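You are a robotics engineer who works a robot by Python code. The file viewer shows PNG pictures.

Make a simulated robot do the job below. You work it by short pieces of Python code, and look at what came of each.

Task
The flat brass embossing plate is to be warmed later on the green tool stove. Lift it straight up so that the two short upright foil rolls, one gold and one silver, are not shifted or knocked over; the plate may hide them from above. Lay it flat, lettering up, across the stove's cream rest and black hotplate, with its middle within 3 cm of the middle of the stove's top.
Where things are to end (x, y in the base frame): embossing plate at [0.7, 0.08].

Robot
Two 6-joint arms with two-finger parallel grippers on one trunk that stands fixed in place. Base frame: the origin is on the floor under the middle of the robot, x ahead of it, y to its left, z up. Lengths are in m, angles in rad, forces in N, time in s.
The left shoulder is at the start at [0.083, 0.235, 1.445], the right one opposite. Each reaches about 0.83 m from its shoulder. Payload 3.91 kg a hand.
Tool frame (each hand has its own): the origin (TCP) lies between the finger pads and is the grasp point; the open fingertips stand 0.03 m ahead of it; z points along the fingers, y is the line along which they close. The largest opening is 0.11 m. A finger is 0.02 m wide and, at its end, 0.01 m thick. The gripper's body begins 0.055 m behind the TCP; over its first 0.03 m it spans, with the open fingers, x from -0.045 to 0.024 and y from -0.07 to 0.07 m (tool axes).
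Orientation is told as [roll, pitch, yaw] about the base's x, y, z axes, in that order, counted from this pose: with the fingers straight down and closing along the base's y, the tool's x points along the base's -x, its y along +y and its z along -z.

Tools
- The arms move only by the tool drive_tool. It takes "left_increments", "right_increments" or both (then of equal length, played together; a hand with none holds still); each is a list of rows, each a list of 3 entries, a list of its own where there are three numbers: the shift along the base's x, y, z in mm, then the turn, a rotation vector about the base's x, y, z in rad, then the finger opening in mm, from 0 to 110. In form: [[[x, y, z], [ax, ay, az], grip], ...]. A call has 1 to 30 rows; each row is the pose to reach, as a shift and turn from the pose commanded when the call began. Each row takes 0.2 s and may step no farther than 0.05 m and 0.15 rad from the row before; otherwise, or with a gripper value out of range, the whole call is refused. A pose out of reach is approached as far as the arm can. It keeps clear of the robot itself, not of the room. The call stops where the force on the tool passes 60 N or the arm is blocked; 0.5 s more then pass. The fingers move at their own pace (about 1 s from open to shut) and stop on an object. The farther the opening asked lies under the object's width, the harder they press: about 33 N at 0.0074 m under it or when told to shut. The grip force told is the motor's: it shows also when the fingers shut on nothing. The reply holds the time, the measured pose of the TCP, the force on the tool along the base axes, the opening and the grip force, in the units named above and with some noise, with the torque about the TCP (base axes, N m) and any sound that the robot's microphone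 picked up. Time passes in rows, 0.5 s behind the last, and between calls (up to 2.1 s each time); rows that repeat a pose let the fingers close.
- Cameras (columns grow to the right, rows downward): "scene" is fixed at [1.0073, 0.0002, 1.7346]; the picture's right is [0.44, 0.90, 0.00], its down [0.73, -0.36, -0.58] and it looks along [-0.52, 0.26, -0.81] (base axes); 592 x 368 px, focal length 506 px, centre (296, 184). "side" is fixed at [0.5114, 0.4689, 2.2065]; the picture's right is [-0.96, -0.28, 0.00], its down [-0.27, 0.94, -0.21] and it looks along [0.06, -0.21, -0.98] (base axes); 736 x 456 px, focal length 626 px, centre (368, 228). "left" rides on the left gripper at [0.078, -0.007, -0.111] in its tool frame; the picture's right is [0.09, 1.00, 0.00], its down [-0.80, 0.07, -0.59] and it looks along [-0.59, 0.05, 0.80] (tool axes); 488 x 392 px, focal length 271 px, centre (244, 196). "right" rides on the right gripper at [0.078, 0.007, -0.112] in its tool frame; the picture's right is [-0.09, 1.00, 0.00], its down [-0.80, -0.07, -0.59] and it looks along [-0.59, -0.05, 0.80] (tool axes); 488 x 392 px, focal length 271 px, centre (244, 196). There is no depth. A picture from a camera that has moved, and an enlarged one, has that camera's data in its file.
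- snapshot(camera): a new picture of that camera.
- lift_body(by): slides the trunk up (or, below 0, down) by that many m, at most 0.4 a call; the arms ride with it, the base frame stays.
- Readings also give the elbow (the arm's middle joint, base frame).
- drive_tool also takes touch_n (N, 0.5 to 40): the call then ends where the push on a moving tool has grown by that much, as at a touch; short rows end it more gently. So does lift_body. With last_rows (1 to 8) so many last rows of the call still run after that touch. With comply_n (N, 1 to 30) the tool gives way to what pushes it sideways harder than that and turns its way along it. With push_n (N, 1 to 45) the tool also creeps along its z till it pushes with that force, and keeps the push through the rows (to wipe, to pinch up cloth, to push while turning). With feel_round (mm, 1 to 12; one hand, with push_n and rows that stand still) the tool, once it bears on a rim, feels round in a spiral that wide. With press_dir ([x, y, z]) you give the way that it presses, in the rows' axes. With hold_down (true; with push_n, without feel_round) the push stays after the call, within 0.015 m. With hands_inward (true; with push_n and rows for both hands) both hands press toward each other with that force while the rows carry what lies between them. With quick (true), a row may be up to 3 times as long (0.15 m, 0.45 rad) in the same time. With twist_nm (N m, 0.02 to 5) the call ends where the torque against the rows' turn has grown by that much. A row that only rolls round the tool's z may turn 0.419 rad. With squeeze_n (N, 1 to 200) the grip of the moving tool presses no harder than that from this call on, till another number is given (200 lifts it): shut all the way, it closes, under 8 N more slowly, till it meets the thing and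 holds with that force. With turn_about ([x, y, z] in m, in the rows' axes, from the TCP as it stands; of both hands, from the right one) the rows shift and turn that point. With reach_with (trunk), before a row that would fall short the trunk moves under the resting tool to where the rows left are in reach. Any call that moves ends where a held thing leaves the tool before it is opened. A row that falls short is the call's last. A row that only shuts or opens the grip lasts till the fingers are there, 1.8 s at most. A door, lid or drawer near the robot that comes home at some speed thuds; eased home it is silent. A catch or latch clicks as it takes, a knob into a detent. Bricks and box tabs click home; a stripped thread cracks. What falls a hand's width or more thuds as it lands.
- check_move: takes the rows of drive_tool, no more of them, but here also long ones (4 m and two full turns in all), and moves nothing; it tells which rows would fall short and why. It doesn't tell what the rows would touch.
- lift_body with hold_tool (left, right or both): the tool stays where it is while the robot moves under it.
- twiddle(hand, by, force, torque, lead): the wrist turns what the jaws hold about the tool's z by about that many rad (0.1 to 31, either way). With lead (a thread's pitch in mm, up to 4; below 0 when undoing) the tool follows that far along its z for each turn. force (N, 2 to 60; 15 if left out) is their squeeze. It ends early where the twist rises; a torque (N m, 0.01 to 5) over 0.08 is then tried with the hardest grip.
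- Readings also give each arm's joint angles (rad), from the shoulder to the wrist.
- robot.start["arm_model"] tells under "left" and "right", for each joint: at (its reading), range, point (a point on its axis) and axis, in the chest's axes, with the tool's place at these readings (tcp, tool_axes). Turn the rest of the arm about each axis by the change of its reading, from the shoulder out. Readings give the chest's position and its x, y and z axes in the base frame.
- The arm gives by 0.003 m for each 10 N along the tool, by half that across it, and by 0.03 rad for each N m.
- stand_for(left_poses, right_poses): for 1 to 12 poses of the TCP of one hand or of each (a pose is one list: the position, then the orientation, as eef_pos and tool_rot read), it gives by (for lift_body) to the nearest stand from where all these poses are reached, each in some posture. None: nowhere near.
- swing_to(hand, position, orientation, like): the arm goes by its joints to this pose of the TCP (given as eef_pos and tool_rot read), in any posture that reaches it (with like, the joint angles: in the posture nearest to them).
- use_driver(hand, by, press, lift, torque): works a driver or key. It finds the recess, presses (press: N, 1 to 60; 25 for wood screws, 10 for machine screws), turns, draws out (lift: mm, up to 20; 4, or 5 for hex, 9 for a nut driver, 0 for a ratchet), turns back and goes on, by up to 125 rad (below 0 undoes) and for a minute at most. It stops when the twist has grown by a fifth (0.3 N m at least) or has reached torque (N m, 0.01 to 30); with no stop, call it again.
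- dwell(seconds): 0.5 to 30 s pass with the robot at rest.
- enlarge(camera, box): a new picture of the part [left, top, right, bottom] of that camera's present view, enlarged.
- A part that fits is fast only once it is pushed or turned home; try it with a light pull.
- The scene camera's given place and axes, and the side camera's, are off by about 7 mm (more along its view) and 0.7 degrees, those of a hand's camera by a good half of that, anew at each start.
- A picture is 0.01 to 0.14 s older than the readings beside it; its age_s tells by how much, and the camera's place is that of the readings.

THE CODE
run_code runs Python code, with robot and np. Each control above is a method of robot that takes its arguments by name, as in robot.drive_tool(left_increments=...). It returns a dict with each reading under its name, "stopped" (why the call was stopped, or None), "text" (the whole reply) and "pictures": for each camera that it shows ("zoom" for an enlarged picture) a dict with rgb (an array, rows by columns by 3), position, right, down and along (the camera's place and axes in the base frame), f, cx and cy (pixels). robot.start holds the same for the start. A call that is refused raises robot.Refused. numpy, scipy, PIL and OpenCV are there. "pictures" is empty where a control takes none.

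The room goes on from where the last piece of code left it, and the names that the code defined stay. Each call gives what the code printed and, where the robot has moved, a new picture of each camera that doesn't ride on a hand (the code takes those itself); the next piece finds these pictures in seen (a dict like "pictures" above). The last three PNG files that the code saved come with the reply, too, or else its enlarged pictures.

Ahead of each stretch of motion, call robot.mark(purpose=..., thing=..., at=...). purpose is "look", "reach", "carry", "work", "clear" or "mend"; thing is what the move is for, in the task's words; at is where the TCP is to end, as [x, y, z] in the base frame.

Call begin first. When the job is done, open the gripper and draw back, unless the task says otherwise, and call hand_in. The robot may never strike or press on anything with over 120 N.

Request:
begin()

```text
The code runs in /workdir/runs/start0.
time: 0.0
left_eef_pos: [0.4081, 0.4406, 1.1614]
left_tool_rot: [-0.002, 0.003, -0.001]
left_force: [-0.1, 0.0, 0.0]
left_wrist_torque: [-0.03, 0.0, -0.01]
left_width: 0.11
left_grasp_force: 0.0
left_joint angles: [0.155, 1.002, 0.0, 1.972, 1.093, -1.922, 0.398]
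left_elbow: [0.1419, 0.5297, 1.2618]
right_eef_pos: [0.5887, -0.0672, 1.1149]
right_tool_rot: [-0.001, 0.0, -0.001]
right_force: [0.4, 0.4, -0.4]
right_wrist_torque: [0.0, 0.0, -0.04]
right_width: 0.1101
right_grasp_force: 0.0
right_joint angles: [0.752, -0.194, 0.0, 1.283, -0.089, -2.005, 0.26]
right_elbow: [0.32, -0.1442, 1.2032]
trunk travel left (down, up): [-0.94, 0.0]
chest position: [0.0061, 0.0043, 1.446]
chest axes: [[1.0, 0.0, -0.0039], [0.0, 1.0, -0.0021], [0.0039, 0.0021, 1.0]]
at 0 s; pictures: scene, side
```

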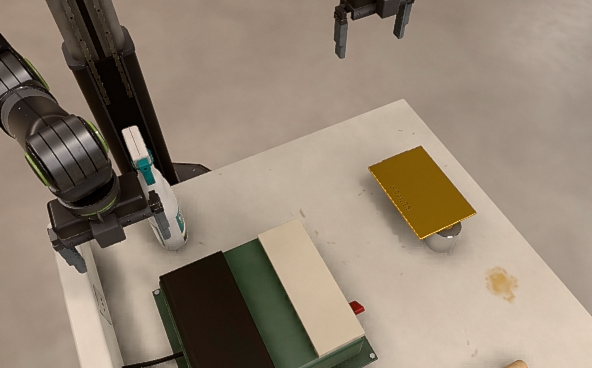

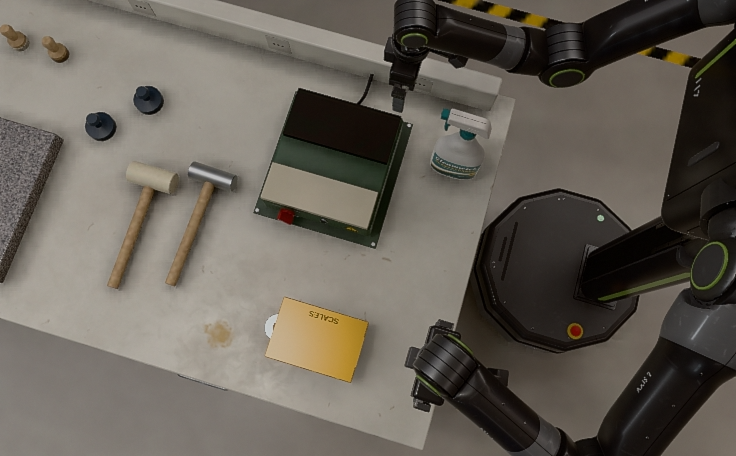

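```python
from PIL import Image
import json
print(robot.start.keys())
def sv(p,n): Image.fromarray(np.asarray(p['rgb']).astype('uint8')).save(n)
Z={}
def enl(cam,box,n):
    r=robot.enlarge(camera=cam,box=box); p=r['pictures']['zoom']; Z[n]=p; sv(p,n+'.png'); print(n,p['rgb'].shape,{k:v for k,v in p.items() if k!='rgb'}); return p
enl('scene',[355,130,495,270],'a')
enl('side',[250,280,385,395],'b')
r=robot.snapshot(camera='left'); p=r['pictures']['left']; Z['l0']=p; sv(p,'l0.png'); print({k:v for k,v in p.items() if k!='rgb'})
print({c:{k:v for k,v in p.items() if k!='rgb'} for c,p in robot.start['pictures'].items()})
print(robot.start['arm_model'])
```

```text
dict_keys(['stopped', 'text', 'time', 'left_eef_pos', 'left_tool_rot', 'left_force', 'left_wrist_torque', 'left_width', 'left_grasp_force', 'left_joint angles', 'left_elbow', 'right_eef_pos', 'right_tool_rot', 'right_force', 'right_wrist_torque', 'right_width', 'right_grasp_force', 'right_joint angles', 'right_elbow', 'trunk travel left (down, up)', 'chest position', 'chest axes', 'pictures', 'arm_model'])
a (368, 592, 3) {'position': array([1.0073e+00, 2.0000e-04, 1.7346e+00]), 'right': array([0.4415, 0.8973, 0.    ]), 'down': array([ 0.7293, -0.3588, -0.5826]), 'along': array([-0.5228,  0.2572, -0.8127]), 'f': 1328.8, 'cx': -43.1, 'cy': 141.9, 'age_s': 0.022}
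b (456, 736, 3) {'position': array([0.5114, 0.4689, 2.2065]), 'right': array([-0.9596, -0.2812,  0.    ]), 'down': array([-0.2747,  0.9372, -0.215 ]), 'along': array([ 0.0605, -0.2063, -0.9766]), 'f': 2483.9, 'cx': 568.2, 'cy': -206.2, 'age_s': 0.046}
{'position': array([0.3295, 0.4333, 1.2727]), 'right': array([-8.790e-02,  9.962e-01, -1.000e-04]), 'down': array([0.8021, 0.0708, 0.5929]), 'along': array([ 0.5907,  0.052 , -0.8052]), 'f': 270.7, 'cx': 244.0, 'cy': 196.0, 'age_s': 0.036}
{'scene': {'position': array([1.0073e+00, 2.0000e-04, 1.7346e+00]), 'right': array([0.4415, 0.8973, 0.    ]), 'down': array([ 0.7293, -0.3588, -0.5826]), 'along': array([-0.5228,  0.2572, -0.8127]), 'f': 505.5, 'cx': 296.0, 'cy': 184.0, 'age_s': 0.022}, 'right': {'position': array([ 0.51  , -0.0609,  1.226 ]), 'right': array([ 0.0863,  0.9962, -0.001 ]), 'down': array([ 0.8013, -0.0689,  0.5942]), 'along': array([ 0.592 , -0.0521, -0.8043]), 'f': 270.7, 'cx': 244.0, 'cy': 196.0, 'age_s': 0.037}, 'left': {'position': array([0.3295, 0.4333, 1.2727]), 'right': array([-8.790e-02,  9.962e-01, -1.000e-04]), 'down': array([0.8021, 0.0708, 0.5929]), 'along': array([ 0.5907,  0.052 , -0.8052]), 'f': 270.7, 'cx': 244.0, 'cy': 196.0, 'age_s': 0.036}, 'side': {'position': array([0.5114, 0.4689, 2.2065]), 'right': array([-0.9596, -0.2812,  0.    ]), 'down': array([-0.2747,  0.9372, -0.215 ]), 'along': array([ 0.0605, -0.2063, -0.9766]), 'f': 626.4, 'cx': 368.0, 'cy': 228.0, 'age_s': 0.046}}
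{'left': {'at': [0.15481, 1.00095, 0.0, 1.97292, 1.09275, -1.92143, 0.39706], 'range': [[-1.15192, 2.96706], [-0.40143, 2.56563], [0.0, 0.0], [0.03491, 2.51327], [-2.86234, 2.86234], [-2.00713, 2.00713], [-3.00197, 3.00197]], 'point': [[0.0744, 0.162, 0.0008], [0.0771, 0.2319, 0.0012], [0.0891, 0.3202, -0.0543], [0.137, 0.5255, -0.1808], [0.227, 0.5068, -0.1571], [0.3973, 0.435, -0.0885], [0.3977, 0.4351, -0.1435]], 'axis': [[0.001, -0.9684, -0.2494], [0.9875, -0.0384, 0.1531], [0.0, 0.0, 0.0], [0.1084, -0.5397, -0.8348], [-0.8638, 0.3645, -0.3478], [-0.387, -0.9221, -0.0051], [-0.0062, -0.0029, 1.0]], 'slides': [False, False, False, False, False, False, False], 'tcp': [0.3985, 0.4355, -0.2785], 'tool_axes': [[-1.0, 0.0003, -0.0062], [0.0003, 1.0, 0.0029], [0.0062, 0.0029, -1.0]]}, 'right': {'at': [0.75171, -0.19373, 0.0, 1.28352, -0.08884, -2.00469, 0.26093], 'range': [[-1.15192, 2.96706], [-0.40143, 2.56563], [0.0, 0.0], [0.03491, 2.51327], [-2.86234, 2.86234], [-2.00713, 2.00713], [-3.00197, 3.00197]], 'point': [[0.0744, -0.168, 0.0001], [0.0862, -0.2369, 0.0046], [0.1513, -0.2102, -0.0734], [0.3177, -0.1445, -0.242], [0.4065, -0.119, -0.2204], [0.5788, -0.0731, -0.1362], [0.5792, -0.073, -0.1911]], 'axis': [[-0.0009, -0.9694, 0.2454], [-0.7279, -0.1676, -0.6648], [0.0, 0.0, 0.0], [0.2935, -0.9525, -0.0812], [0.8737, 0.2327, 0.4272], [0.2579, -0.9662, -0.0011], [0.0069, 0.003, -1.0]], 'slides': [False, False, False, False, False, False, False], 'tcp': [0.5801, -0.0725, -0.3261], 'tool_axes': [[-1.0, 0.0, -0.0069], [0.0, 1.0, 0.003], [0.0069, 0.003, -1.0]]}}
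at 0 s; pictures: a.png, b.png, l0.png
```

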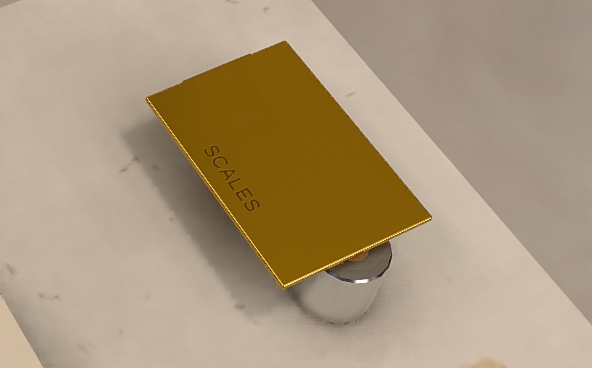

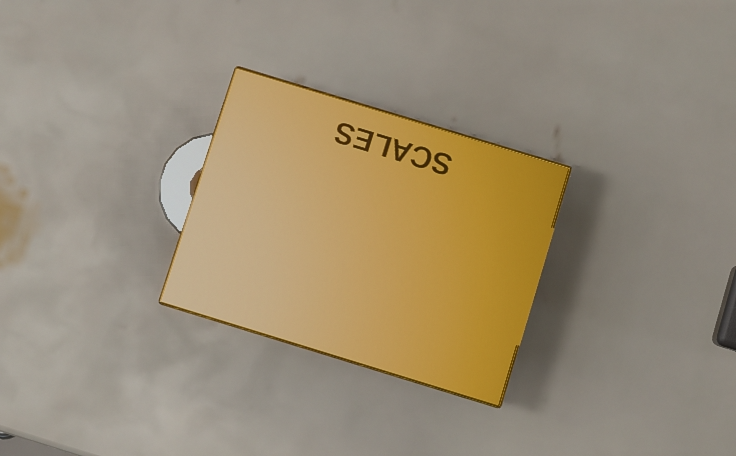

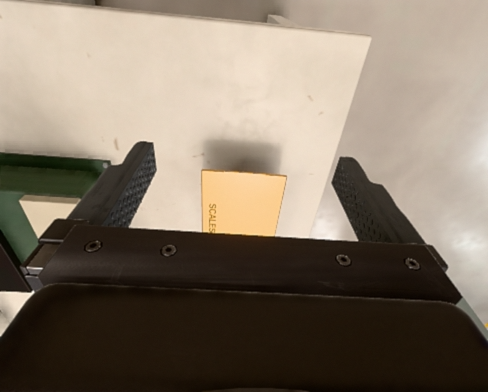

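```python
def ray(p,u,v):
    d=np.array(p['along'])+np.array(p['right'])*(u-p['cx'])/p['f']+np.array(p['down'])*(v-p['cy'])/p['f']
    return np.array(p['position'],float),d/np.linalg.norm(d)
def tri(*obs):
    A=np.zeros((3,3));b=np.zeros(3);R=[]
    for p,u,v in obs:
        o,d=ray(p,u,v);M=np.eye(3)-np.outer(d,d);A+=M;b+=M@o;R.append((o,M))
    x=np.linalg.solve(A,b)
    return x,[float(np.linalg.norm(M@(x-o))) for o,M in R]
def onz(p,u,v,z):
    o,d=ray(p,u,v);return o+d*(z-o[2])/d[2]
def proj(p,x):
    d=np.array(x)-p['position'];w=d@p['along'];return np.array([p['cx']+p['f']*(d@p['right'])/w,p['cy']+p['f']*(d@p['down'])/w])
np.set_printoptions(precision=4,suppress=True)
a,b,l=Z['a'],Z['b'],Z['l0']
print('near-right',tri((a,146,97),(b,571,167)),tri((a,146,97),(b,571,167),(l,202,169.5)))
print('near-left',tri((a,286,41),(b,501,407)),tri((a,286,41),(b,501,407),(l,287,176)))
print('far-left',tri((a,432,217),(b,159,302)))
print('far-right',tri((a,284,287),(b,236,67)))
enl('scene',[145,200,385,368],'c')
enl('side',[240,75,425,255],'d')
enl('left',[180,130,310,240],'e')
```

```text
near-right (array([0.5339, 0.3878, 0.9602]), [0.00018921239112784676, 0.00018921239112779857]) (array([0.53  , 0.3904, 0.95  ]), [0.002674360799023191, 0.005284152751018665, 0.003780502107136101])
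near-left (array([0.5348, 0.5092, 0.9613]), [0.0011376331819089357, 0.0011376331819089303]) (array([0.5306, 0.5119, 0.9509]), [0.004185674208136685, 0.00475534452989529, 0.004245539359144675])
far-left (array([0.7105, 0.5086, 0.9621]), [0.001484465385699848, 0.0014844653856998262])
far-right (array([0.7102, 0.3879, 0.9586]), [0.0012772984598242844, 0.0012772984598242614])
c (368, 592, 3) {'position': array([1.0073, 0.0002, 1.7346]), 'right': array([0.4415, 0.8973, 0.    ]), 'down': array([ 0.7293, -0.3588, -0.5826]), 'along': array([-0.5228,  0.2572, -0.8127]), 'f': 1107.4, 'cx': 363.9, 'cy': -35.0, 'age_s': 0.022}
d (456, 736, 3) {'position': array([0.5114, 0.4689, 2.2065]), 'right': array([-0.9596, -0.2812,  0.    ]), 'down': array([-0.2747,  0.9372, -0.215 ]), 'along': array([ 0.0605, -0.2063, -0.9766]), 'f': 1586.9, 'cx': 457.9, 'cy': 387.6, 'age_s': 0.046}
e (392, 488, 3) {'position': array([0.3295, 0.4333, 1.2727]), 'right': array([-0.0879,  0.9962, -0.0001]), 'down': array([0.8021, 0.0708, 0.5929]), 'along': array([ 0.5907,  0.052 , -0.8052]), 'f': 964.7, 'cx': 240.4, 'cy': 235.2, 'age_s': 0.036}
at 0 s; pictures: c.png, d.png, e.png
```

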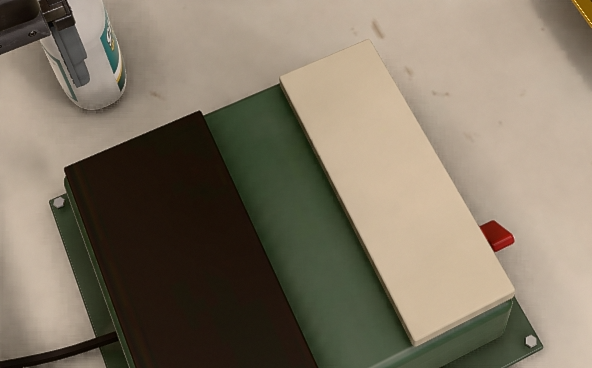

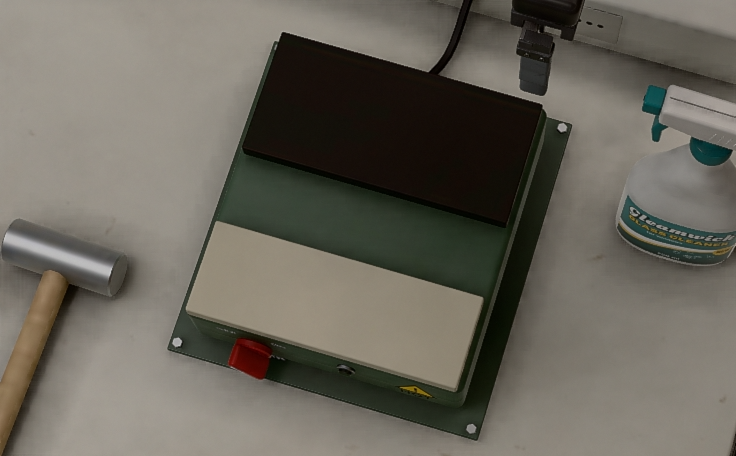

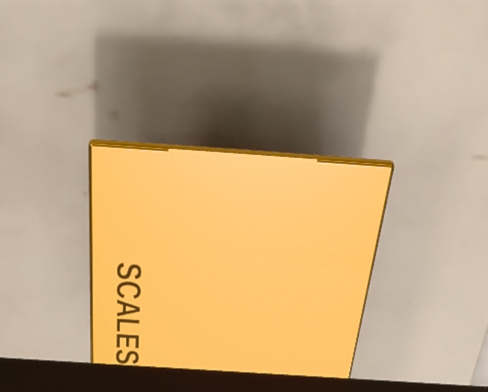

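```python
c,d,e=Z['c'],Z['d'],Z['e']
print('cream near-left',tri((c,369,40),(d,457,389)))
print('cream near-right',tri((c,279,77),(d,483,297)))
print('cream far-left',tri((c,514,292),(d,186,310)))
print('cream far-right',tri((c,414,342),(d,216,221)))
print('black near-left',tri((c,201,111),(d,507,222)))
print('black near-right',tri((c,65,167),(d,542,103)))
print('bolt near right',tri((c,59,202),(d,562,127)))
print('bolt far left',tri((c,531,341),(d,177,343)))
S=robot.start['pictures']
print('table corner',tri((S['scene'],404,99),(S['side'],423,449)),tri((S['scene'],404,99),(S['side'],423,449),(l,371,36)))
print('stain',tri((S['scene'],502,284),(S['side'],218,333)))
sv(S['right'],'r0.png')
enl('scene',[405,195,485,260],'f')
enl('scene',[360,135,440,200],'g')
```

```text
cream near-left (array([0.5881, 0.2107, 0.9771]), [0.0002716001368441198, 0.0002716001368441513])
cream near-right (array([0.5889, 0.1323, 0.979 ]), [0.00028707483317303746, 0.0002870748331730877])
cream far-left (array([0.8158, 0.2098, 0.9757]), [0.0010052914298957869, 0.001005291429895718])
cream far-right (array([0.8158, 0.1316, 0.9757]), [0.0006330606490651163, 0.0006330606490650842])
black near-left (array([0.5883, 0.0662, 0.9769]), [0.00044276638138291227, 0.00044276638138303256])
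black near-right (array([ 0.5884, -0.0411,  0.978 ]), [0.0002295533873334717, 0.00022955338733342585])
bolt near right (array([ 0.5706, -0.059 ,  0.8955]), [0.0005458601304256742, 0.0005458601304255911])
bolt far left (array([0.8335, 0.2234, 0.8977]), [0.0015067613691666858, 0.0015067613691667845])
table corner (array([0.3627, 0.5938, 0.9   ]), [0.0015536524058721668, 0.0015536524058723893]) (array([0.3582, 0.5943, 0.8926]), [0.0049596078157658225, 0.002680632516478616, 0.005347623464344469])
stain (array([0.8277, 0.4936, 0.9025]), [0.0021244706910196506, 0.0021244706910197005])
f (368, 592, 3) {'position': array([1.0073, 0.0002, 1.7346]), 'right': array([0.4415, 0.8973, 0.    ]), 'down': array([ 0.7293, -0.3588, -0.5826]), 'along': array([-0.5228,  0.2572, -0.8127]), 'f': 2862.1, 'cx': -547.6, 'cy': -62.3, 'age_s': 0.022}
g (368, 592, 3) {'position': array([1.0073, 0.0002, 1.7346]), 'right': array([0.4415, 0.8973, 0.    ]), 'down': array([ 0.7293, -0.3588, -0.5826]), 'along': array([-0.5228,  0.2572, -0.8127]), 'f': 2862.1, 'cx': -292.8, 'cy': 277.4, 'age_s': 0.022}
at 0 s; pictures: r0.png, f.png, g.png
```

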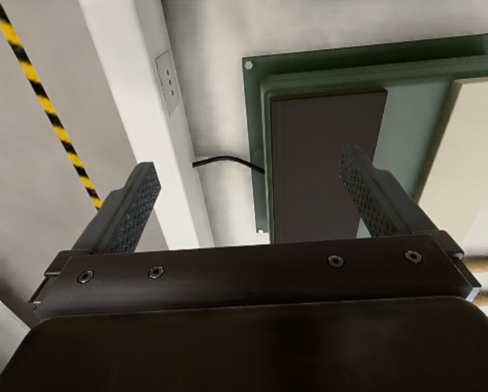

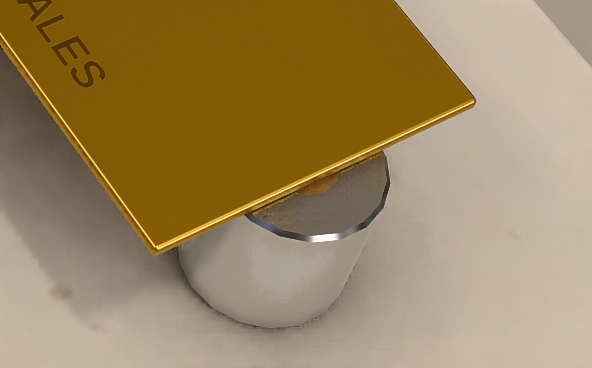

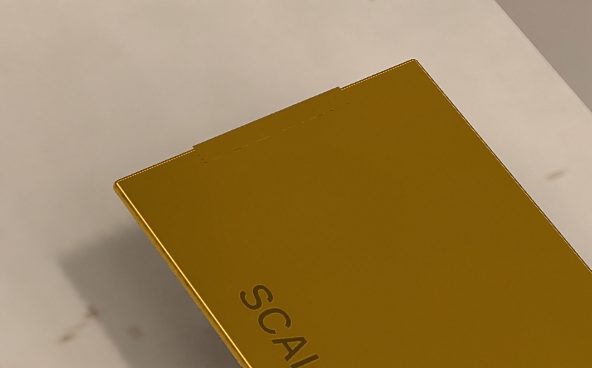

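```python
enl('scene',[315,0,435,70],'h')
enl('scene',[30,140,200,285],'i')
enl('side',[390,305,530,425],'j')
```

```text
h (368, 592, 3) {'position': array([1.0073, 0.0002, 1.7346]), 'right': array([0.4415, 0.8973, 0.    ]), 'down': array([ 0.7293, -0.3588, -0.5826]), 'along': array([-0.5228,  0.2572, -0.8127]), 'f': 2494.0, 'cx': -93.7, 'cy': 907.7, 'age_s': 0.022}
i (368, 592, 3) {'position': array([1.0073, 0.0002, 1.7346]), 'right': array([0.4415, 0.8973, 0.    ]), 'down': array([ 0.7293, -0.3588, -0.5826]), 'along': array([-0.5228,  0.2572, -0.8127]), 'f': 1283.0, 'cx': 751.2, 'cy': 111.7, 'age_s': 0.022}
j (456, 736, 3) {'position': array([0.5114, 0.4689, 2.2065]), 'right': array([-0.9596, -0.2812,  0.    ]), 'down': array([-0.2747,  0.9372, -0.215 ]), 'along': array([ 0.0605, -0.2063, -0.9766]), 'f': 2380.4, 'cx': 18.4, 'cy': -292.6, 'age_s': 0.046}
at 0 s; pictures: h.png, i.png, j.png
```

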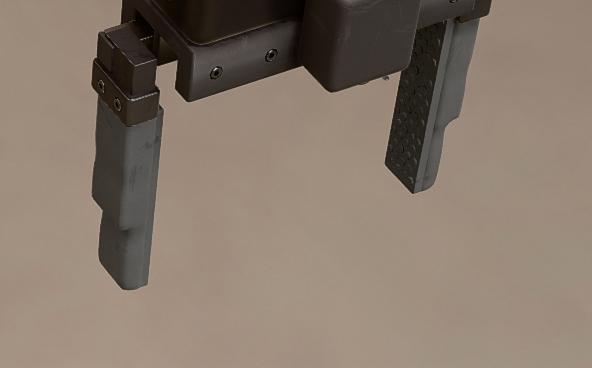

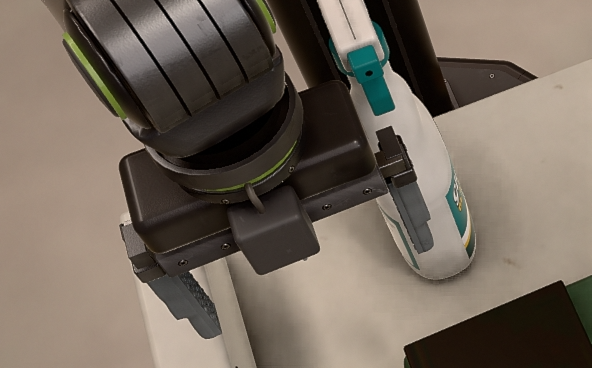

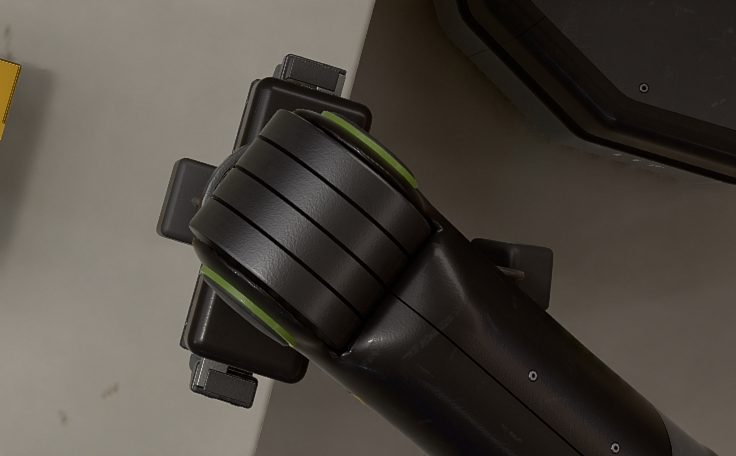

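```python
h,i_,j=Z['h'],Z['i'],Z['j']
L=np.array(robot.start['left_eef_pos']);Rr=np.array(robot.start['right_eef_pos'])
for z in (0.07,0.09,0.11):
    print(z,[onz(j,u,v,L[2]+z)-L for u,v in [(262,78),(368,106),(192,352),(298,383)]])
print('carriage',[onz(j,u,v,L[2]+0.065)-L for u,v in [(287,54),(346,71),(192,390),(250,408)]])
print('cam',[onz(j,u,v,L[2]+0.12)-L for u,v in [(553,250),(548,308),(472,238)]])
# fingertips
for s in (-1,1):
    for dx in (-.01,.01):
        for dy in (0.055,0.065):
            print('L',s,dx,dy,proj(h,L+[dx,s*dy,-0.03]),'R',proj(i_,Rr+[dx,s*dy,-0.03]),proj(d,Rr+[dx,s*dy,-0.03]),'lcam',proj(l,L+[dx,s*dy,-0.03]))
r0=S['right']
print('black near-right',tri((c,65,167),(d,542,103),(r0,271,101)))
print('black near-left',tri((c,201,111),(d,507,222),(r0,387,90)))
print('bolt',tri((c,59,202),(d,562,127),(r0,248,65.5)))
```

```text
0.07 [array([ 0.0256, -0.0578,  0.07  ]), array([-0.0184, -0.059 ,  0.07  ]), array([0.0243, 0.0537, 0.07  ]), array([-0.019 ,  0.0534,  0.07  ])]
0.09 [array([ 0.0272, -0.056 ,  0.09  ]), array([-0.016 , -0.0572,  0.09  ]), array([0.0259, 0.0532, 0.09  ]), array([-0.0165,  0.0528,  0.09  ])]
0.11 [array([ 0.0288, -0.0542,  0.11  ]), array([-0.0135, -0.0554,  0.11  ]), array([0.0275, 0.0527, 0.11  ]), array([-0.014 ,  0.0523,  0.11  ])]
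carriage [array([ 0.0179, -0.0705,  0.065 ]), array([-0.0069, -0.0706,  0.065 ]), array([0.02  , 0.0679, 0.065 ]), array([-0.0039,  0.0681,  0.065 ])]
cam [array([-0.093 , -0.0221,  0.12  ]), array([-0.0962, -0.0008,  0.12  ]), array([-0.0625, -0.0177,  0.12  ])]
L -1 -0.01 0.055 [117.4428 272.6949] R [218.7433 307.2908] [589.9538 -42.8799] lcam [148.5439 138.71  ]
L -1 -0.01 0.065 [ 93.3221 280.7757] R [200.8027 314.4026] [593.3785 -54.3103] lcam [130.3918 137.2464]
L -1 0.01 0.055 [144.4434 305.8335] R [226.8564 336.5228] [564.912 -49.585] lcam [152.5274 169.3852]
L -1 0.01 0.065 [120.1184 314.104 ] R [208.6803 343.8459] [568.3756 -60.9928] lcam [135.7027 168.1254]
L 1 -0.01 0.055 [374.0229 186.7369] R [407.9559 232.2854] [551.5037  85.4515] lcam [340.3082 154.1726]
L 1 -0.01 0.065 [396.5815 179.1795] R [424.4506 225.7468] [547.9359  97.3593] lcam [357.0531 155.5227]
L 1 0.01 0.055 [403.0965 217.8917] R [418.4374 259.3353] [526.0271  78.4901] lcam [330.7796 182.733 ]
L 1 0.01 0.065 [425.8285 210.1628] R [435.1284 252.6106] [522.419   90.3739] lcam [346.3891 183.9018]
black near-right (array([ 0.5883, -0.0421,  0.9769]), [0.0008905097050520897, 0.000697849339354481, 0.0012905850120737811])
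black near-left (array([0.5881, 0.0644, 0.9729]), [0.002927506529829598, 0.00019750232564049288, 0.002959131551027548])
bolt (array([ 0.5713, -0.0601,  0.8958]), [0.001071979969142214, 0.0016551441942756163, 0.002473593840364644])
at 0 s; pictures: none, as the robot has not moved
```

```python
enl('scene',[205,215,305,277],'k')
enl('scene',[270,306,370,368],'m')
enl('right',[360,50,488,153],'n')
```

```text
k (368, 592, 3) {'position': array([1.0073, 0.0002, 1.7346]), 'right': array([0.4415, 0.8973, 0.    ]), 'down': array([ 0.7293, -0.3588, -0.5826]), 'along': array([-0.5228,  0.2572, -0.8127]), 'f': 2992.8, 'cx': 538.7, 'cy': -183.0, 'age_s': 0.022}
m (368, 592, 3) {'position': array([1.0073, 0.0002, 1.7346]), 'right': array([0.4415, 0.8973, 0.    ]), 'down': array([ 0.7293, -0.3588, -0.5826]), 'along': array([-0.5228,  0.2572, -0.8127]), 'f': 2992.8, 'cx': 153.9, 'cy': -721.3, 'age_s': 0.022}
n (392, 488, 3) {'position': array([ 0.51  , -0.0609,  1.226 ]), 'right': array([ 0.0863,  0.9962, -0.001 ]), 'down': array([ 0.8013, -0.0689,  0.5942]), 'along': array([ 0.592 , -0.0521, -0.8043]), 'f': 1030.3, 'cx': -440.6, 'cy': 555.7, 'age_s': 0.037}
at 0 s; pictures: k.png, m.png, n.png
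```

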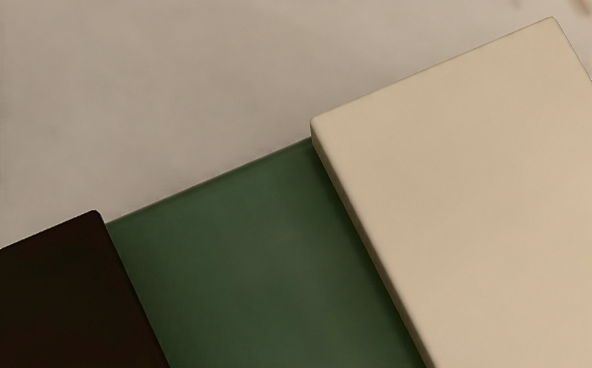

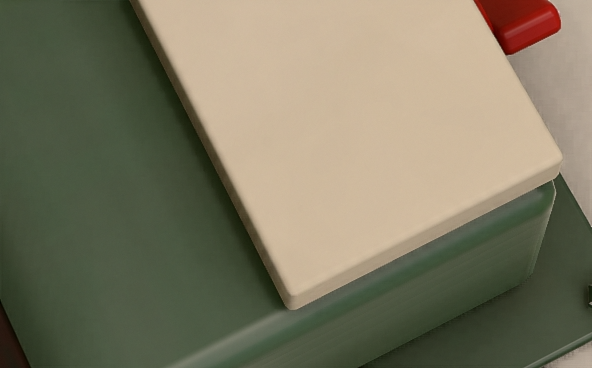

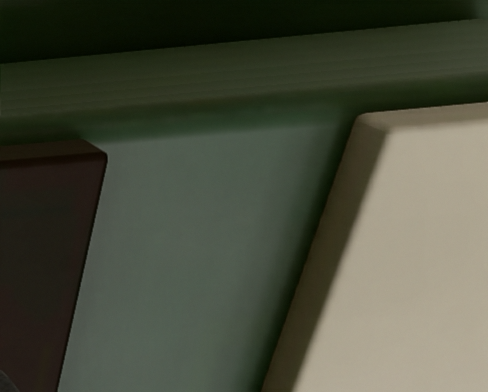

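```python
k,m,n,f,g=[Z[x] for x in 'kmnfg']
def vert(p,uv,z,hs):
    x=onz(p,*uv,z); print(x,[(hh,proj(p,x-[0,0,hh])) for hh in hs])
vert(n,(386,130),0.975,[.01,.012,.014,.016,.018,.02]) # bottom 359,114
vert(m,(294,291),0.976,[.01,.012,.014,.016,.018,.02]) # bottom 291,311
vert(k,(312,119),0.976,[.01,.012,.014,.016,.018,.02]) # bottom 312,143
vert(f,(157,247),0.959,[.003,.004,.005,.006]) # bottom 156,255
vert(f,(322,237),0.955,[.05,.055,.06,.065,.07]) # bottom ~ 285,327
print('roll',onz(f,317,180,0.955),onz(f,389,185,0.955),onz(b,160,190,0.955),onz(b,190,186,0.955))
print('bottle head',tri((S['scene'],131,128),(S['side'],489,125)),tri((S['scene'],143,162),(S['side'],446,113)))
print('bottle base',onz(S['scene'],173,236,0.895),onz(S['side'],455,166,0.895))
enl('side',[420,95,510,190],'o')
```

```text
[0.5889 0.1244 0.975 ] [(0.01, array([358.9952, 119.1163])), (0.012, array([353.829 , 117.0158])), (0.014, array([348.7292, 114.9424])), (0.016, array([343.6946, 112.8954])), (0.018, array([338.724 , 110.8744])), (0.02, array([333.816 , 108.8789]))]
[0.8154 0.1338 0.976 ] [(0.01, array([292.4648, 303.0039])), (0.012, array([292.1688, 305.3986])), (0.014, array([291.8741, 307.7832])), (0.016, array([291.5807, 310.1576])), (0.018, array([291.2884, 312.5219])), (0.02, array([290.9975, 314.8762]))]
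[0.5872 0.1334 0.976 ] [(0.01, array([313.9891, 135.8282])), (0.012, array([314.4041, 139.2014])), (0.014, array([314.8175, 142.5622])), (0.016, array([315.2294, 145.9106])), (0.018, array([315.6398, 149.2467])), (0.02, array([316.0487, 152.5705]))]
[0.7103 0.3893 0.959 ] [(0.003, array([155.0824, 251.6042])), (0.004, array([154.44  , 253.1931])), (0.005, array([153.7987, 254.779 ])), (0.006, array([153.1586, 256.362 ]))]
[0.7285 0.4395 0.955 ] [(0.05, array([284.1622, 313.1617])), (0.055, array([280.5552, 320.4312])), (0.06, array([276.9792, 327.6379])), (0.065, array([273.4341, 334.7826])), (0.07, array([269.9193, 341.8662]))]
roll [0.7109 0.4505 0.955 ] [0.7225 0.4698 0.955 ] [0.7273 0.4558 0.955 ] [0.7136 0.4497 0.955 ]
bottle head (array([0.422 , 0.0032, 1.1491]), [0.00021426985715376073, 0.0002142698571539108]) (array([0.501 , 0.0027, 1.1537]), [0.0018732120788374704, 0.001873212078837363])
bottle base [0.4731 0.0021 0.895 ] [0.4488 0.0047 0.895 ]
o (456, 736, 3) {'position': array([0.5114, 0.4689, 2.2065]), 'right': array([-0.9596, -0.2812,  0.    ]), 'down': array([-0.2747,  0.9372, -0.215 ]), 'along': array([ 0.0605, -0.2063, -0.9766]), 'f': 3006.8, 'cx': -97.6, 'cy': 638.4, 'age_s': 0.046}
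at 0 s; pictures: o.png
```

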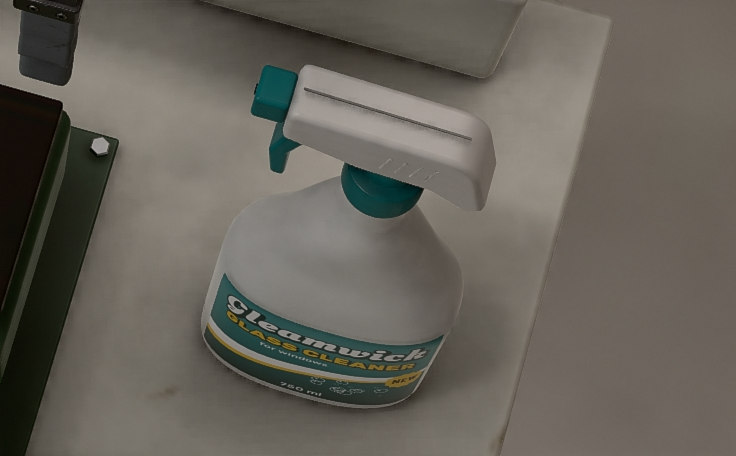

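```python
enl('left',[50,130,180,234],'p')
enl('left',[320,145,450,249],'q')
enl('right',[420,62,488,117],'r')
```

```text
p (392, 488, 3) {'position': array([0.3295, 0.4333, 1.2727]), 'right': array([-0.0879,  0.9962, -0.0001]), 'down': array([0.8021, 0.0708, 0.5929]), 'along': array([ 0.5907,  0.052 , -0.8052]), 'f': 1016.2, 'cx': 728.2, 'cy': 248.6, 'age_s': 0.036}
q (392, 488, 3) {'position': array([0.3295, 0.4333, 1.2727]), 'right': array([-0.0879,  0.9962, -0.0001]), 'down': array([0.8021, 0.0708, 0.5929]), 'along': array([ 0.5907,  0.052 , -0.8052]), 'f': 1016.2, 'cx': -285.3, 'cy': 192.2, 'age_s': 0.036}
r (392, 488, 3) {'position': array([ 0.51  , -0.0609,  1.226 ]), 'right': array([ 0.0863,  0.9962, -0.001 ]), 'down': array([ 0.8013, -0.0689,  0.5942]), 'along': array([ 0.592 , -0.0521, -0.8043]), 'f': 1929.4, 'cx': -1251.1, 'cy': 955.1, 'age_s': 0.037}
at 0 s; pictures: p.png, q.png, r.png
```

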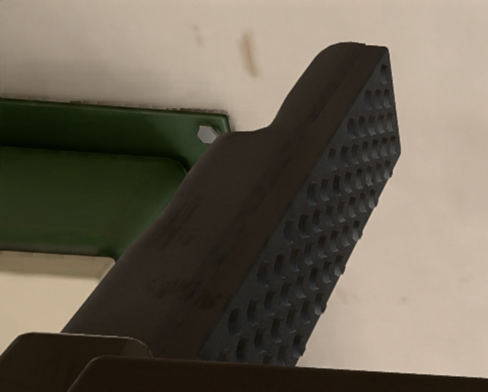

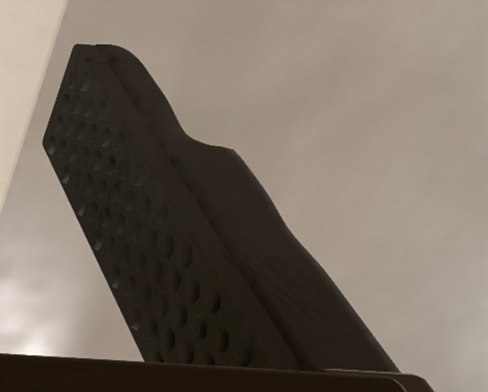

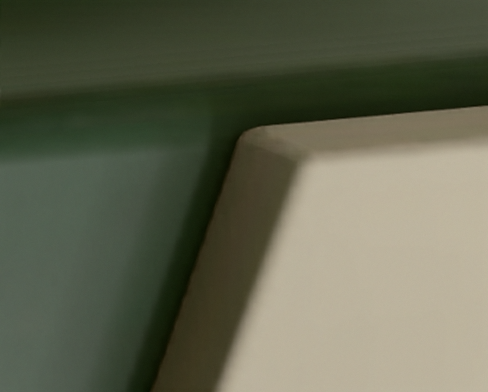

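```python
def onx(p,u,v,x):
    o,dd=ray(p,u,v);return o+dd*(x-o[0])/dd[0]
def ony(p,u,v,y):
    o,dd=ray(p,u,v);return o+dd*(y-o[1])/dd[1]
for uv in [(387,47),(335,44),(312,62),(270,126),(222,134),(185,178),(165,210),(120,260),(62,332),(198,358)]: print(uv,(onx(Z['p'],*uv,L[0]-.01)-L)*1000)
for uv in [(75,45),(120,46),(140,63),(187,135),(233,150),(270,200),(290,232),(330,277),(396,372),(270,366)]: print(uv,(onx(Z['q'],*uv,L[0]-.01)-L)*1000)
print((onx(Z['p'],401,153,L[0]+.01)-L)*1000,(onx(Z['q'],43,143,L[0]+.01)-L)*1000)
vert(Z['r'],(303,158),0.974,[.01,.012,.014,.016])
from scipy.spatial.transform import Rotation as Ro
R0=np.diag([-1.,1,-1])
def Rof(rpy): return Ro.from_euler('xyz',rpy).as_matrix()@R0
def rpyof(R): return Ro.from_matrix(R@R0.T).as_euler('xyz')
RA=np.array([[0,1,0],[0,0,1],[1,0,0.]]).T  # camera left
RB=np.array([[0,-1,0],[0,0,-1],[1,0,0.]]).T
Rc=Rof(robot.start['left_tool_rot'])
for nm,RR in (('A',RA),('B',RB)):
    rv=Ro.from_matrix(RR@Rc.T).as_rotvec(); print(nm,rv,rpyof(RR))
    rows=[[list((np.array(P)-L)*1000),list(rv),40] for P in ([0.47,0.45,1.0],[0.47,0.45,0.955],[0.55,0.45,0.955],[0.55,0.45,1.02],[0.62,0.098,1.02],[0.62,0.098,0.98],[0.54,0.098,0.98])]
    print(robot.check_move(left_increments=rows)['text'])
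```

```text
(387, 47) [-10.     -51.4174 -25.9913]
(335, 44) [-10.     -58.7948 -25.6185]
(312, 62) [-10.     -60.1019 -19.4896]
(270, 126) [-10.     -59.4637  -1.415 ]
(222, 134) [-10.     -64.3233   1.3427]
(185, 178) [-10.     -64.521   11.5359]
(165, 210) [-10.     -63.9426  18.0608]
(120, 260) [-10.     -64.4506  27.3267]
(62, 332) [-10.     -64.481   38.6348]
(198, 358) [-10.     -50.9648  40.9534]
(75, 45) [-10.      53.8119 -26.5845]
(120, 46) [-10.      61.1275 -27.4662]
(140, 63) [-10.      62.5136 -22.372 ]
(187, 135) [-10.      62.1592  -2.6876]
(233, 150) [-10.      67.2692   0.2312]
(270, 200) [-10.      67.3111  11.2164]
(290, 232) [-10.      66.8611  17.5681]
(330, 277) [-10.      67.7339  25.5193]
(396, 372) [-10.      67.2805  39.9836]
(270, 366) [-10.      54.0984  40.2781]
[ 10.     -52.1948 -29.0378] [ 10.      55.3942 -29.8488]
[0.5893 0.1259 0.974 ] [(0.01, array([252.4226, 137.6941])), (0.012, array([242.7455, 133.7747])), (0.014, array([233.1925, 129.9054])), (0.016, array([223.761 , 126.0854]))]
A [ 1.2085 -1.2134 -1.2097] [ 1.5708  0.     -1.5708]
left hand would fall short: row 1, 2, 3, 4, 5, 6, 7 (row 1: the arm can't take that pose from this posture; short by 0.023 m and 0.297 rad; the last pose is in reach with the trunk moved by -0.6 m; with reach_with the robot looks for a place from which the rows are in reach)
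B [-1.207  -1.2095  1.2131] [-1.5708  0.      1.5708]
left hand would fall short: row 1, 2, 3, 4, 5, 6, 7 (row 1: joint 4 at its end (1 is at the shoulder); short by 0.016 m and 0.209 rad; the last pose is in reach with the trunk moved by -0.6 m; with reach_with the robot looks for a place from which the rows are in reach)
at 0 s; pictures: scene, side
```

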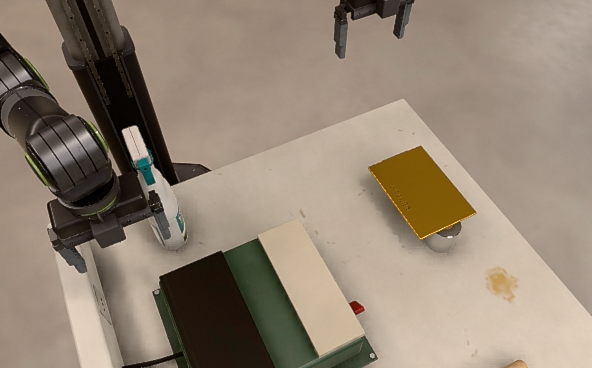

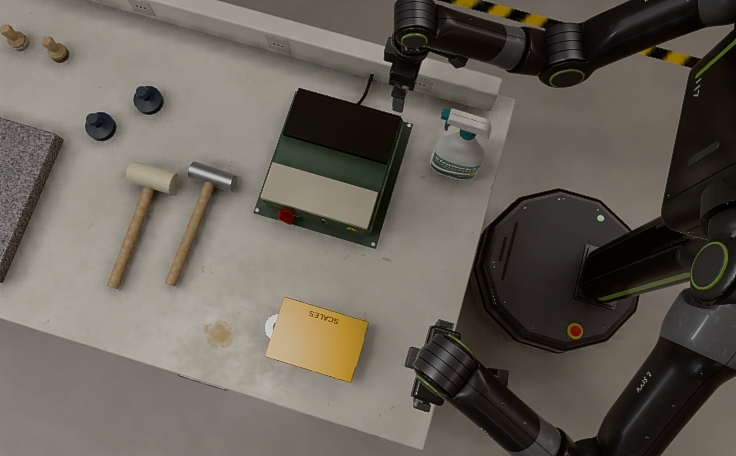

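```python
from scipy.optimize import least_squares
AM=robot.start['arm_model']
CH0=np.array(robot.start['chest position']);CA=np.array(robot.start['chest axes']).T
def rot(ax,t):
    ax=np.array(ax)/np.linalg.norm(ax);K=np.array([[0,-ax[2],ax[1]],[ax[2],0,-ax[0]],[-ax[1],ax[0],0]]);return np.eye(3)+np.sin(t)*K+(1-np.cos(t))*K@K
def fk(q,hand='left',dz=0,pts=False):
    M=AM[hand];R=np.eye(3);t=np.zeros(3);P=[]
    for kk in range(7):
        p=np.array(M['point'][kk]);P.append(CH0+[0,0,dz]+CA@(R@p+t))
        if kk==2: continue
        Rk=rot(M['axis'][kk],q[kk]-M['at'][kk]); t=t+R@(p-Rk@p); R=R@Rk
    x=CH0+[0,0,dz]+CA@(R@np.array(M['tcp'])+t);Rt=CA@R@np.array(M['tool_axes']).T
    return (x,Rt,P) if pts else (x,Rt)
IDX=[0,1,3,4,5,6]
def ik(x,Rt,q0,hand='left',dz=0):
    rg=np.array(AM[hand]['range'])[IDX]
    def res(v):
        q=np.zeros(7);q[IDX]=v;xx,RR=fk(q,hand,dz);return np.r_[xx-x,0.3*Ro.from_matrix(RR@Rt.T).as_rotvec()]
    s=least_squares(res,np.clip(np.array(q0)[IDX],rg[:,0]+1e-4,rg[:,1]-1e-4),bounds=(rg[:,0],rg[:,1]),max_nfev=60)
    q=np.zeros(7);q[IDX]=s.x;return q,np.linalg.norm(s.fun)
def allik(x,Rt,hand='left',dz=0,n=14):
    rg=np.array(AM[hand]['range']);out=[];rs=np.random.RandomState(0)
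    for _ in range(n):
        q,er=ik(np.array(x),Rt,rs.uniform(rg[:,0],rg[:,1]),hand,dz)
        if er<1e-3 and not any(np.abs(q-o).max()<.05 for o in out): out.append(q)
    return out
print(fk(AM['left']['at'],pts=True))
import time;t0=time.time()
for dz in (0,-.1,-.2,-.3,-.4):
    for P in ([0.48,0.45,0.955],[0.54,0.45,0.955],[0.61,0.098,0.98]):
        for q in allik(P,RA,dz=dz,n=10): print(dz,P,q,'elbow',fk(q,dz=dz,pts=True)[2][3])
print(time.time()-t0)
```

```text
(array([0.4035, 0.4392, 1.165 ]), array([[-1.    ,  0.0003,  0.0023],
       [ 0.0003,  1.    ,  0.0008],
       [-0.0023,  0.0008, -1.    ]]), [array([0.0805, 0.1663, 1.4462]), array([0.0832, 0.2362, 1.4464]), array([0.095 , 0.3244, 1.3907]), array([0.1424, 0.5294, 1.2636]), array([0.2325, 0.5108, 1.287 ]), array([0.4031, 0.4391, 1.355 ]), array([0.4032, 0.4391, 1.3   ])])
0 [0.48, 0.45, 0.955] [-0.0944  0.4172  0.      1.0406  0.0268  0.6236 -1.1761] elbow [0.0663 0.3782 1.126 ]
0 [0.54, 0.45, 0.955] [ 0.0778  0.4048  0.      0.8576 -0.0202  0.6365 -1.1502] elbow [0.1287 0.3735 1.1271]
0 [0.61, 0.098, 0.98] [ 0.2141 -0.2294  0.      0.9238  0.2196  0.4661 -1.9877] elbow [0.1697 0.1538 1.1167]
-0.1 [0.48, 0.45, 0.955] [-0.2349  0.539   0.      1.5121  0.2328  0.2917 -1.2627] elbow [0.0179 0.4147 1.0507]
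-0.1 [0.54, 0.45, 0.955] [-0.0704  0.5116  0.      1.3735  0.0693  0.266  -1.1267] elbow [0.0755 0.4078 1.0405]
-0.1 [0.61, 0.098, 0.98] [ 0.1049 -0.3148  0.      1.3985 -2.5501 -0.1006  0.6693] elbow [0.1332 0.127  1.0171]
-0.1 [0.61, 0.098, 0.98] [ 0.105  -0.3152  0.      1.3979  0.5886  0.1011 -2.4698] elbow [0.1332 0.1269 1.0171]
-0.2 [0.48, 0.45, 0.955] [-0.3009  0.7341  0.      1.8461 -1.5191 -0.1386  0.6631] elbow [0.0027 0.4686 0.9948]
-0.2 [0.48, 0.45, 0.955] [-0.3008  0.7333  0.      1.8463  1.6232  0.1384 -2.48  ] elbow [0.0027 0.4684 0.9947]
-0.2 [0.54, 0.45, 0.955] [-0.1205  0.6732  0.      1.7116 -1.0147 -0.0582  0.1135] elbow [0.0599 0.4545 0.9726]
-0.2 [0.54, 0.45, 0.955] [-0.1206  0.6726  0.      1.711   2.1002  0.0576 -3.002 ] elbow [0.0599 0.4543 0.9725]
-0.2 [0.61, 0.098, 0.98] [ 0.115  -0.4014  0.      1.7133  2.8533  0.2438  1.4528] elbow [0.1343 0.0985 0.9281]
-0.2 [0.61, 0.098, 0.98] [ 0.1149 -0.4014  0.      1.7125 -0.289  -0.243  -1.6882] elbow [0.1343 0.0985 0.9281]
-0.3 [0.48, 0.45, 0.955] [-0.333   1.0489  0.      2.0915 -0.7106 -0.3675  0.1265] elbow [0.014  0.5378 0.9793]
-0.3 [0.54, 0.45, 0.955] [-0.1132  0.9096  0.      1.9515 -0.2375 -0.299  -0.437 ] elbow [0.0672 0.5126 0.9309]
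-0.4 [0.48, 0.45, 0.955] [-0.4999  1.7058  0.      2.24   -0.76   -0.7635  0.7207] elbow [0.0706 0.5837 1.0908]
-0.4 [0.54, 0.45, 0.955] [-0.073   1.2399  0.      2.1003 -0.1296 -0.4928 -0.2179] elbow [0.0852 0.5675 0.9317]
3.5866875648498535
at 0 s; pictures: none, as the robot has not moved
```

```python
def pose(P,RR): return [float(v) for v in list(P)+list(rpyof(RR))]
for P in ([0.47,0.45,0.98],[0.55,0.45,0.955],[0.55,0.45,1.02],[0.62,0.098,1.02],[0.62,0.098,0.98],[0.54,0.098,0.98]):
    r=robot.stand_for(left_poses=[pose(P,RA)]);print(P,r['text'])
r=robot.stand_for(left_poses=[pose(P,RA) for P in ([0.47,0.45,0.98],[0.55,0.45,0.955],[0.55,0.45,1.02],[0.62,0.098,1.02],[0.62,0.098,0.98],[0.54,0.098,0.98])]);print(r)
q0=np.array(robot.start['left_joint angles'])
q1,er=ik(np.array([0.45,0.45,1.0]),RA,[-0.0944,0.4172,0,1.0406,0.0268,0.6236,-1.1761]);print(q1,er)
for s in np.linspace(0,1,11):
    x,Rt,P=fk(q0+(q1-q0)*s,pts=True);print(round(s,1),x,Rt[:,2],'wrist',P[5])
```

```text
[0.47, 0.45, 0.98] by: -0.1
[0.55, 0.45, 0.955] by: -0.2
[0.55, 0.45, 1.02] by: -0.1
[0.62, 0.098, 1.02] by: -0.5
[0.62, 0.098, 0.98] by: -0.6
[0.54, 0.098, 0.98] by: -0.6
{'stopped': None, 'text': 'by: -0.8', 'by': -0.8, 'pictures': {}}
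[-0.2482  0.4733  0.      1.3369  0.1183  0.4791 -1.2093] 2.9777167291403993e-10
0.0 [0.4035 0.4397 1.1652] [ 0.0014  0.0017 -1.    ] wrist [0.4032 0.4395 1.3552]
0.1 [0.4395 0.4407 1.1354] [ 0.1832 -0.0448 -0.9821] wrist [0.4046 0.4492 1.322 ]
0.2 [0.4708 0.4475 1.1101] [ 0.3582 -0.053  -0.9322] wrist [0.4027 0.4576 1.2872]
0.3 [0.4956 0.4584 1.0885] [ 0.5168 -0.0314 -0.8556] wrist [0.3974 0.4644 1.2511]
0.4 [0.5125 0.4709 1.0702] [ 0.6531  0.0081 -0.7573] wrist [0.3884 0.4694 1.2141]
0.5 [0.5211 0.4822 1.0547] [ 0.7648  0.0524 -0.6422] wrist [0.3758 0.4723 1.1767]
0.6 [0.5214 0.4898 1.0414] [ 0.8523  0.0888 -0.5156] wrist [0.3595 0.473  1.1393]
0.7 [0.514  0.4915 1.0298] [ 0.9176  0.1068 -0.3829] wrist [0.3396 0.4712 1.1025]
0.8 [0.4993 0.4857 1.0193] [ 0.9632  0.0993 -0.2497] wrist [0.3163 0.4669 1.0666]
0.9 [0.4779 0.4719 1.0094] [ 0.9907  0.0634 -0.1209] wrist [0.2896 0.4598 1.0323]
1.0 [0.45 0.45 1.  ] [1. 0. 0.] wrist [0.26   0.45   0.9999]
at 0 s; pictures: scene, side
```

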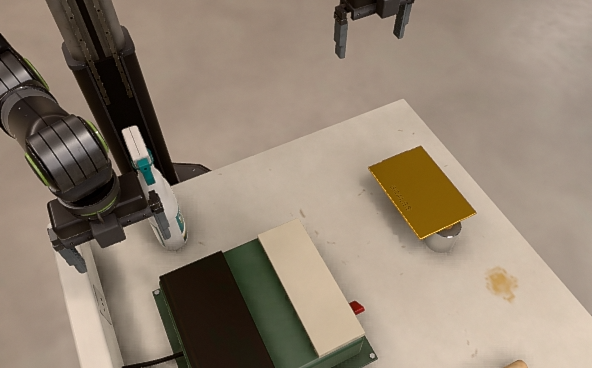

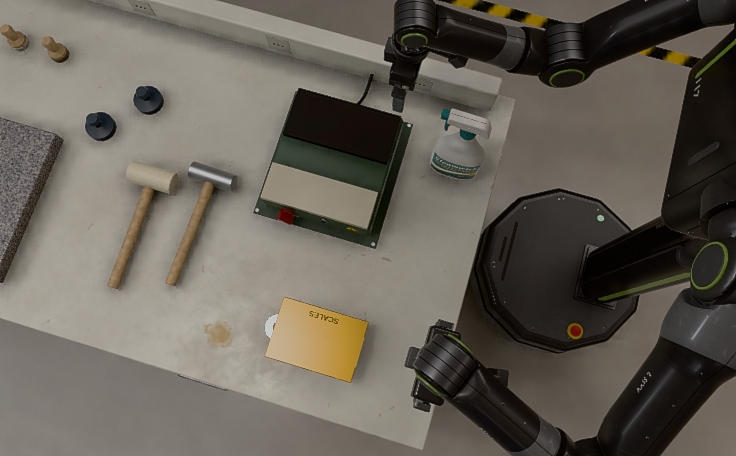

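```python
def Ryp(yaw=0,pit=0,base=None):
    base=RA if base is None else base
    return rot([0,0,1],yaw)@rot([0,1,0],pit)@base
def chk(P,RR):
    rv=Ro.from_matrix(RR@Rc.T).as_rotvec()
    return robot.check_move(left_increments=[[list((np.array(P)-L)*1000),list(rv),40]])['text']
for P,yaw in (([0.47,0.45,0.98],0),([0.55,0.45,0.955],0),([0.55,0.45,1.02],0),([0.6,0.3,1.02],0),([0.62,0.2,1.02],0),([0.62,0.15,1.0],0),([0.62,0.098,0.98],0),([0.62,0.098,0.98],-.1),([0.62,0.098,0.98],-.2),([0.62,0.098,0.98],-.3),([0.62,0.098,0.98],-.5)):
    print(P,yaw,ik(np.array(P),Ryp(yaw),q1),'\n  ',chk(P,Ryp(yaw)),'\n  ',robot.stand_for(left_poses=[pose(P,Ryp(yaw))])['text'])
```

```text
[0.47, 0.45, 0.98] 0 (array([-0.1663,  0.445 ,  0.    ,  1.2011,  0.0631,  0.5339, -1.1828]), np.float64(1.2467387030516596e-12)) 
   left hand would fall short: row 1 (row 1: the arm can't take that pose from this posture; short by 0.028 m and 0.332 rad; another posture of the arm reaches the last pose; with reach_with the robot looks for a place from which the rows are in reach) 
   by: -0.1
[0.55, 0.45, 0.955] 0 (array([ 0.1096,  0.4026,  0.    ,  0.8184, -0.0278,  0.6443, -1.1469]), np.float64(2.4677298838538463e-08)) 
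   left hand would fall short: row 1 (row 1: the arm can't take that pose from this posture; short by 0.046 m and 0.384 rad; another posture of the arm reaches the last pose; with reach_with the robot looks for a place from which the rows are in reach) 
   by: -0.2
[0.55, 0.45, 1.02] 0 (array([-0.0057,  0.4655,  0.    ,  1.1939,  0.0033,  0.3826, -1.1084]), np.float64(3.591608780221793e-14)) 
   left hand would fall short: row 1 (row 1: the arm can't take that pose from this posture; short by 0.026 m and 0.279 rad; another posture of the arm reaches the last pose; with reach_with the robot looks for a place from which the rows are in reach) 
   by: -0.1
[0.6, 0.3, 1.02] 0 (array([ 0.0858,  0.1542,  0.    ,  1.2608,  0.0366,  0.2248, -1.4519]), np.float64(1.968777610513252e-15)) 
   left hand would fall short: row 1 (row 1: the arm can't take that pose from this posture; short by 0.023 m and 0.175 rad; another posture of the arm reaches the last pose; with reach_with the robot looks for a place from which the rows are in reach) 
   by: -0.1
[0.62, 0.2, 1.02] 0 (array([ 0.1477, -0.0524,  0.    ,  1.2051,  0.1943,  0.2288, -1.8095]), np.float64(4.400763223727e-15)) 
   every row is in reach 
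   by: -0.1
[0.62, 0.15, 1.0] 0 (array([ 0.1847, -0.1432,  0.    ,  1.0706,  0.2145,  0.3365, -1.9108]), np.float64(5.231316259564008e-11)) 
   every row is in reach 
   by: -0.1
[0.62, 0.098, 0.98] 0 (array([ 0.2512, -0.2202,  0.    ,  0.8782,  0.2461,  0.4802, -1.9975]), np.float64(1.7478424572793774e-12)) 
   left hand would fall short: row 1 (row 1: the arm would meet the robot's body; short by 0.179 m and 0.855 rad; the last pose is in reach with the trunk moved by -0.55 m; with reach_with the robot looks for a place from which the rows are in reach) 
   by: -0.6
[0.62, 0.098, 0.98] -0.1 (array([ 0.2395, -0.1883,  0.    ,  0.9074,  0.0056,  0.4283, -1.7523]), np.float64(8.627897524576133e-09)) 
   left hand would fall short: row 1 (row 1: the arm would meet the robot's body; short by 0.156 m and 0.75 rad; another posture of the arm reaches the last pose; with reach_with the robot looks for a place from which the rows are in reach) 
   by: -0.5
[0.62, 0.098, 0.98] -0.2 (array([ 0.2372, -0.1542,  0.    ,  0.9221, -0.2647,  0.4143, -1.4718]), np.float64(2.044656212048078e-09)) 
   left hand would fall short: row 1 (row 1: the arm can't take that pose from this posture; short by 0.064 m and 0.314 rad; another posture of the arm reaches the last pose; with reach_with the robot looks for a place from which the rows are in reach) 
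   by: -0.5
[0.62, 0.098, 0.98] -0.3 (array([ 0.2436, -0.1187,  0.    ,  0.9229, -0.5164,  0.4386, -1.2068]), np.float64(5.349350095734696e-10)) 
   left hand would fall short: row 1 (row 1: joint 6 at its end (1 is at the shoulder); short by 0.056 m and 0.279 rad; another posture of the arm reaches the last pose; with reach_with the robot looks for a place from which the rows are in reach) 
   by: -0.1
[0.62, 0.098, 0.98] -0.5 (array([ 0.2812, -0.0473,  0.    ,  0.882 , -0.8511,  0.5707, -0.8454]), np.float64(1.287571645732551e-11)) 
   left hand would fall short: row 1 (row 1: joint 6 at its end (1 is at the shoulder); short by 0.058 m and 0.314 rad; another posture of the arm reaches the last pose; with reach_with the robot looks for a place from which the rows are in reach) 
   by: -0.2
at 0 s; pictures: scene, side
```

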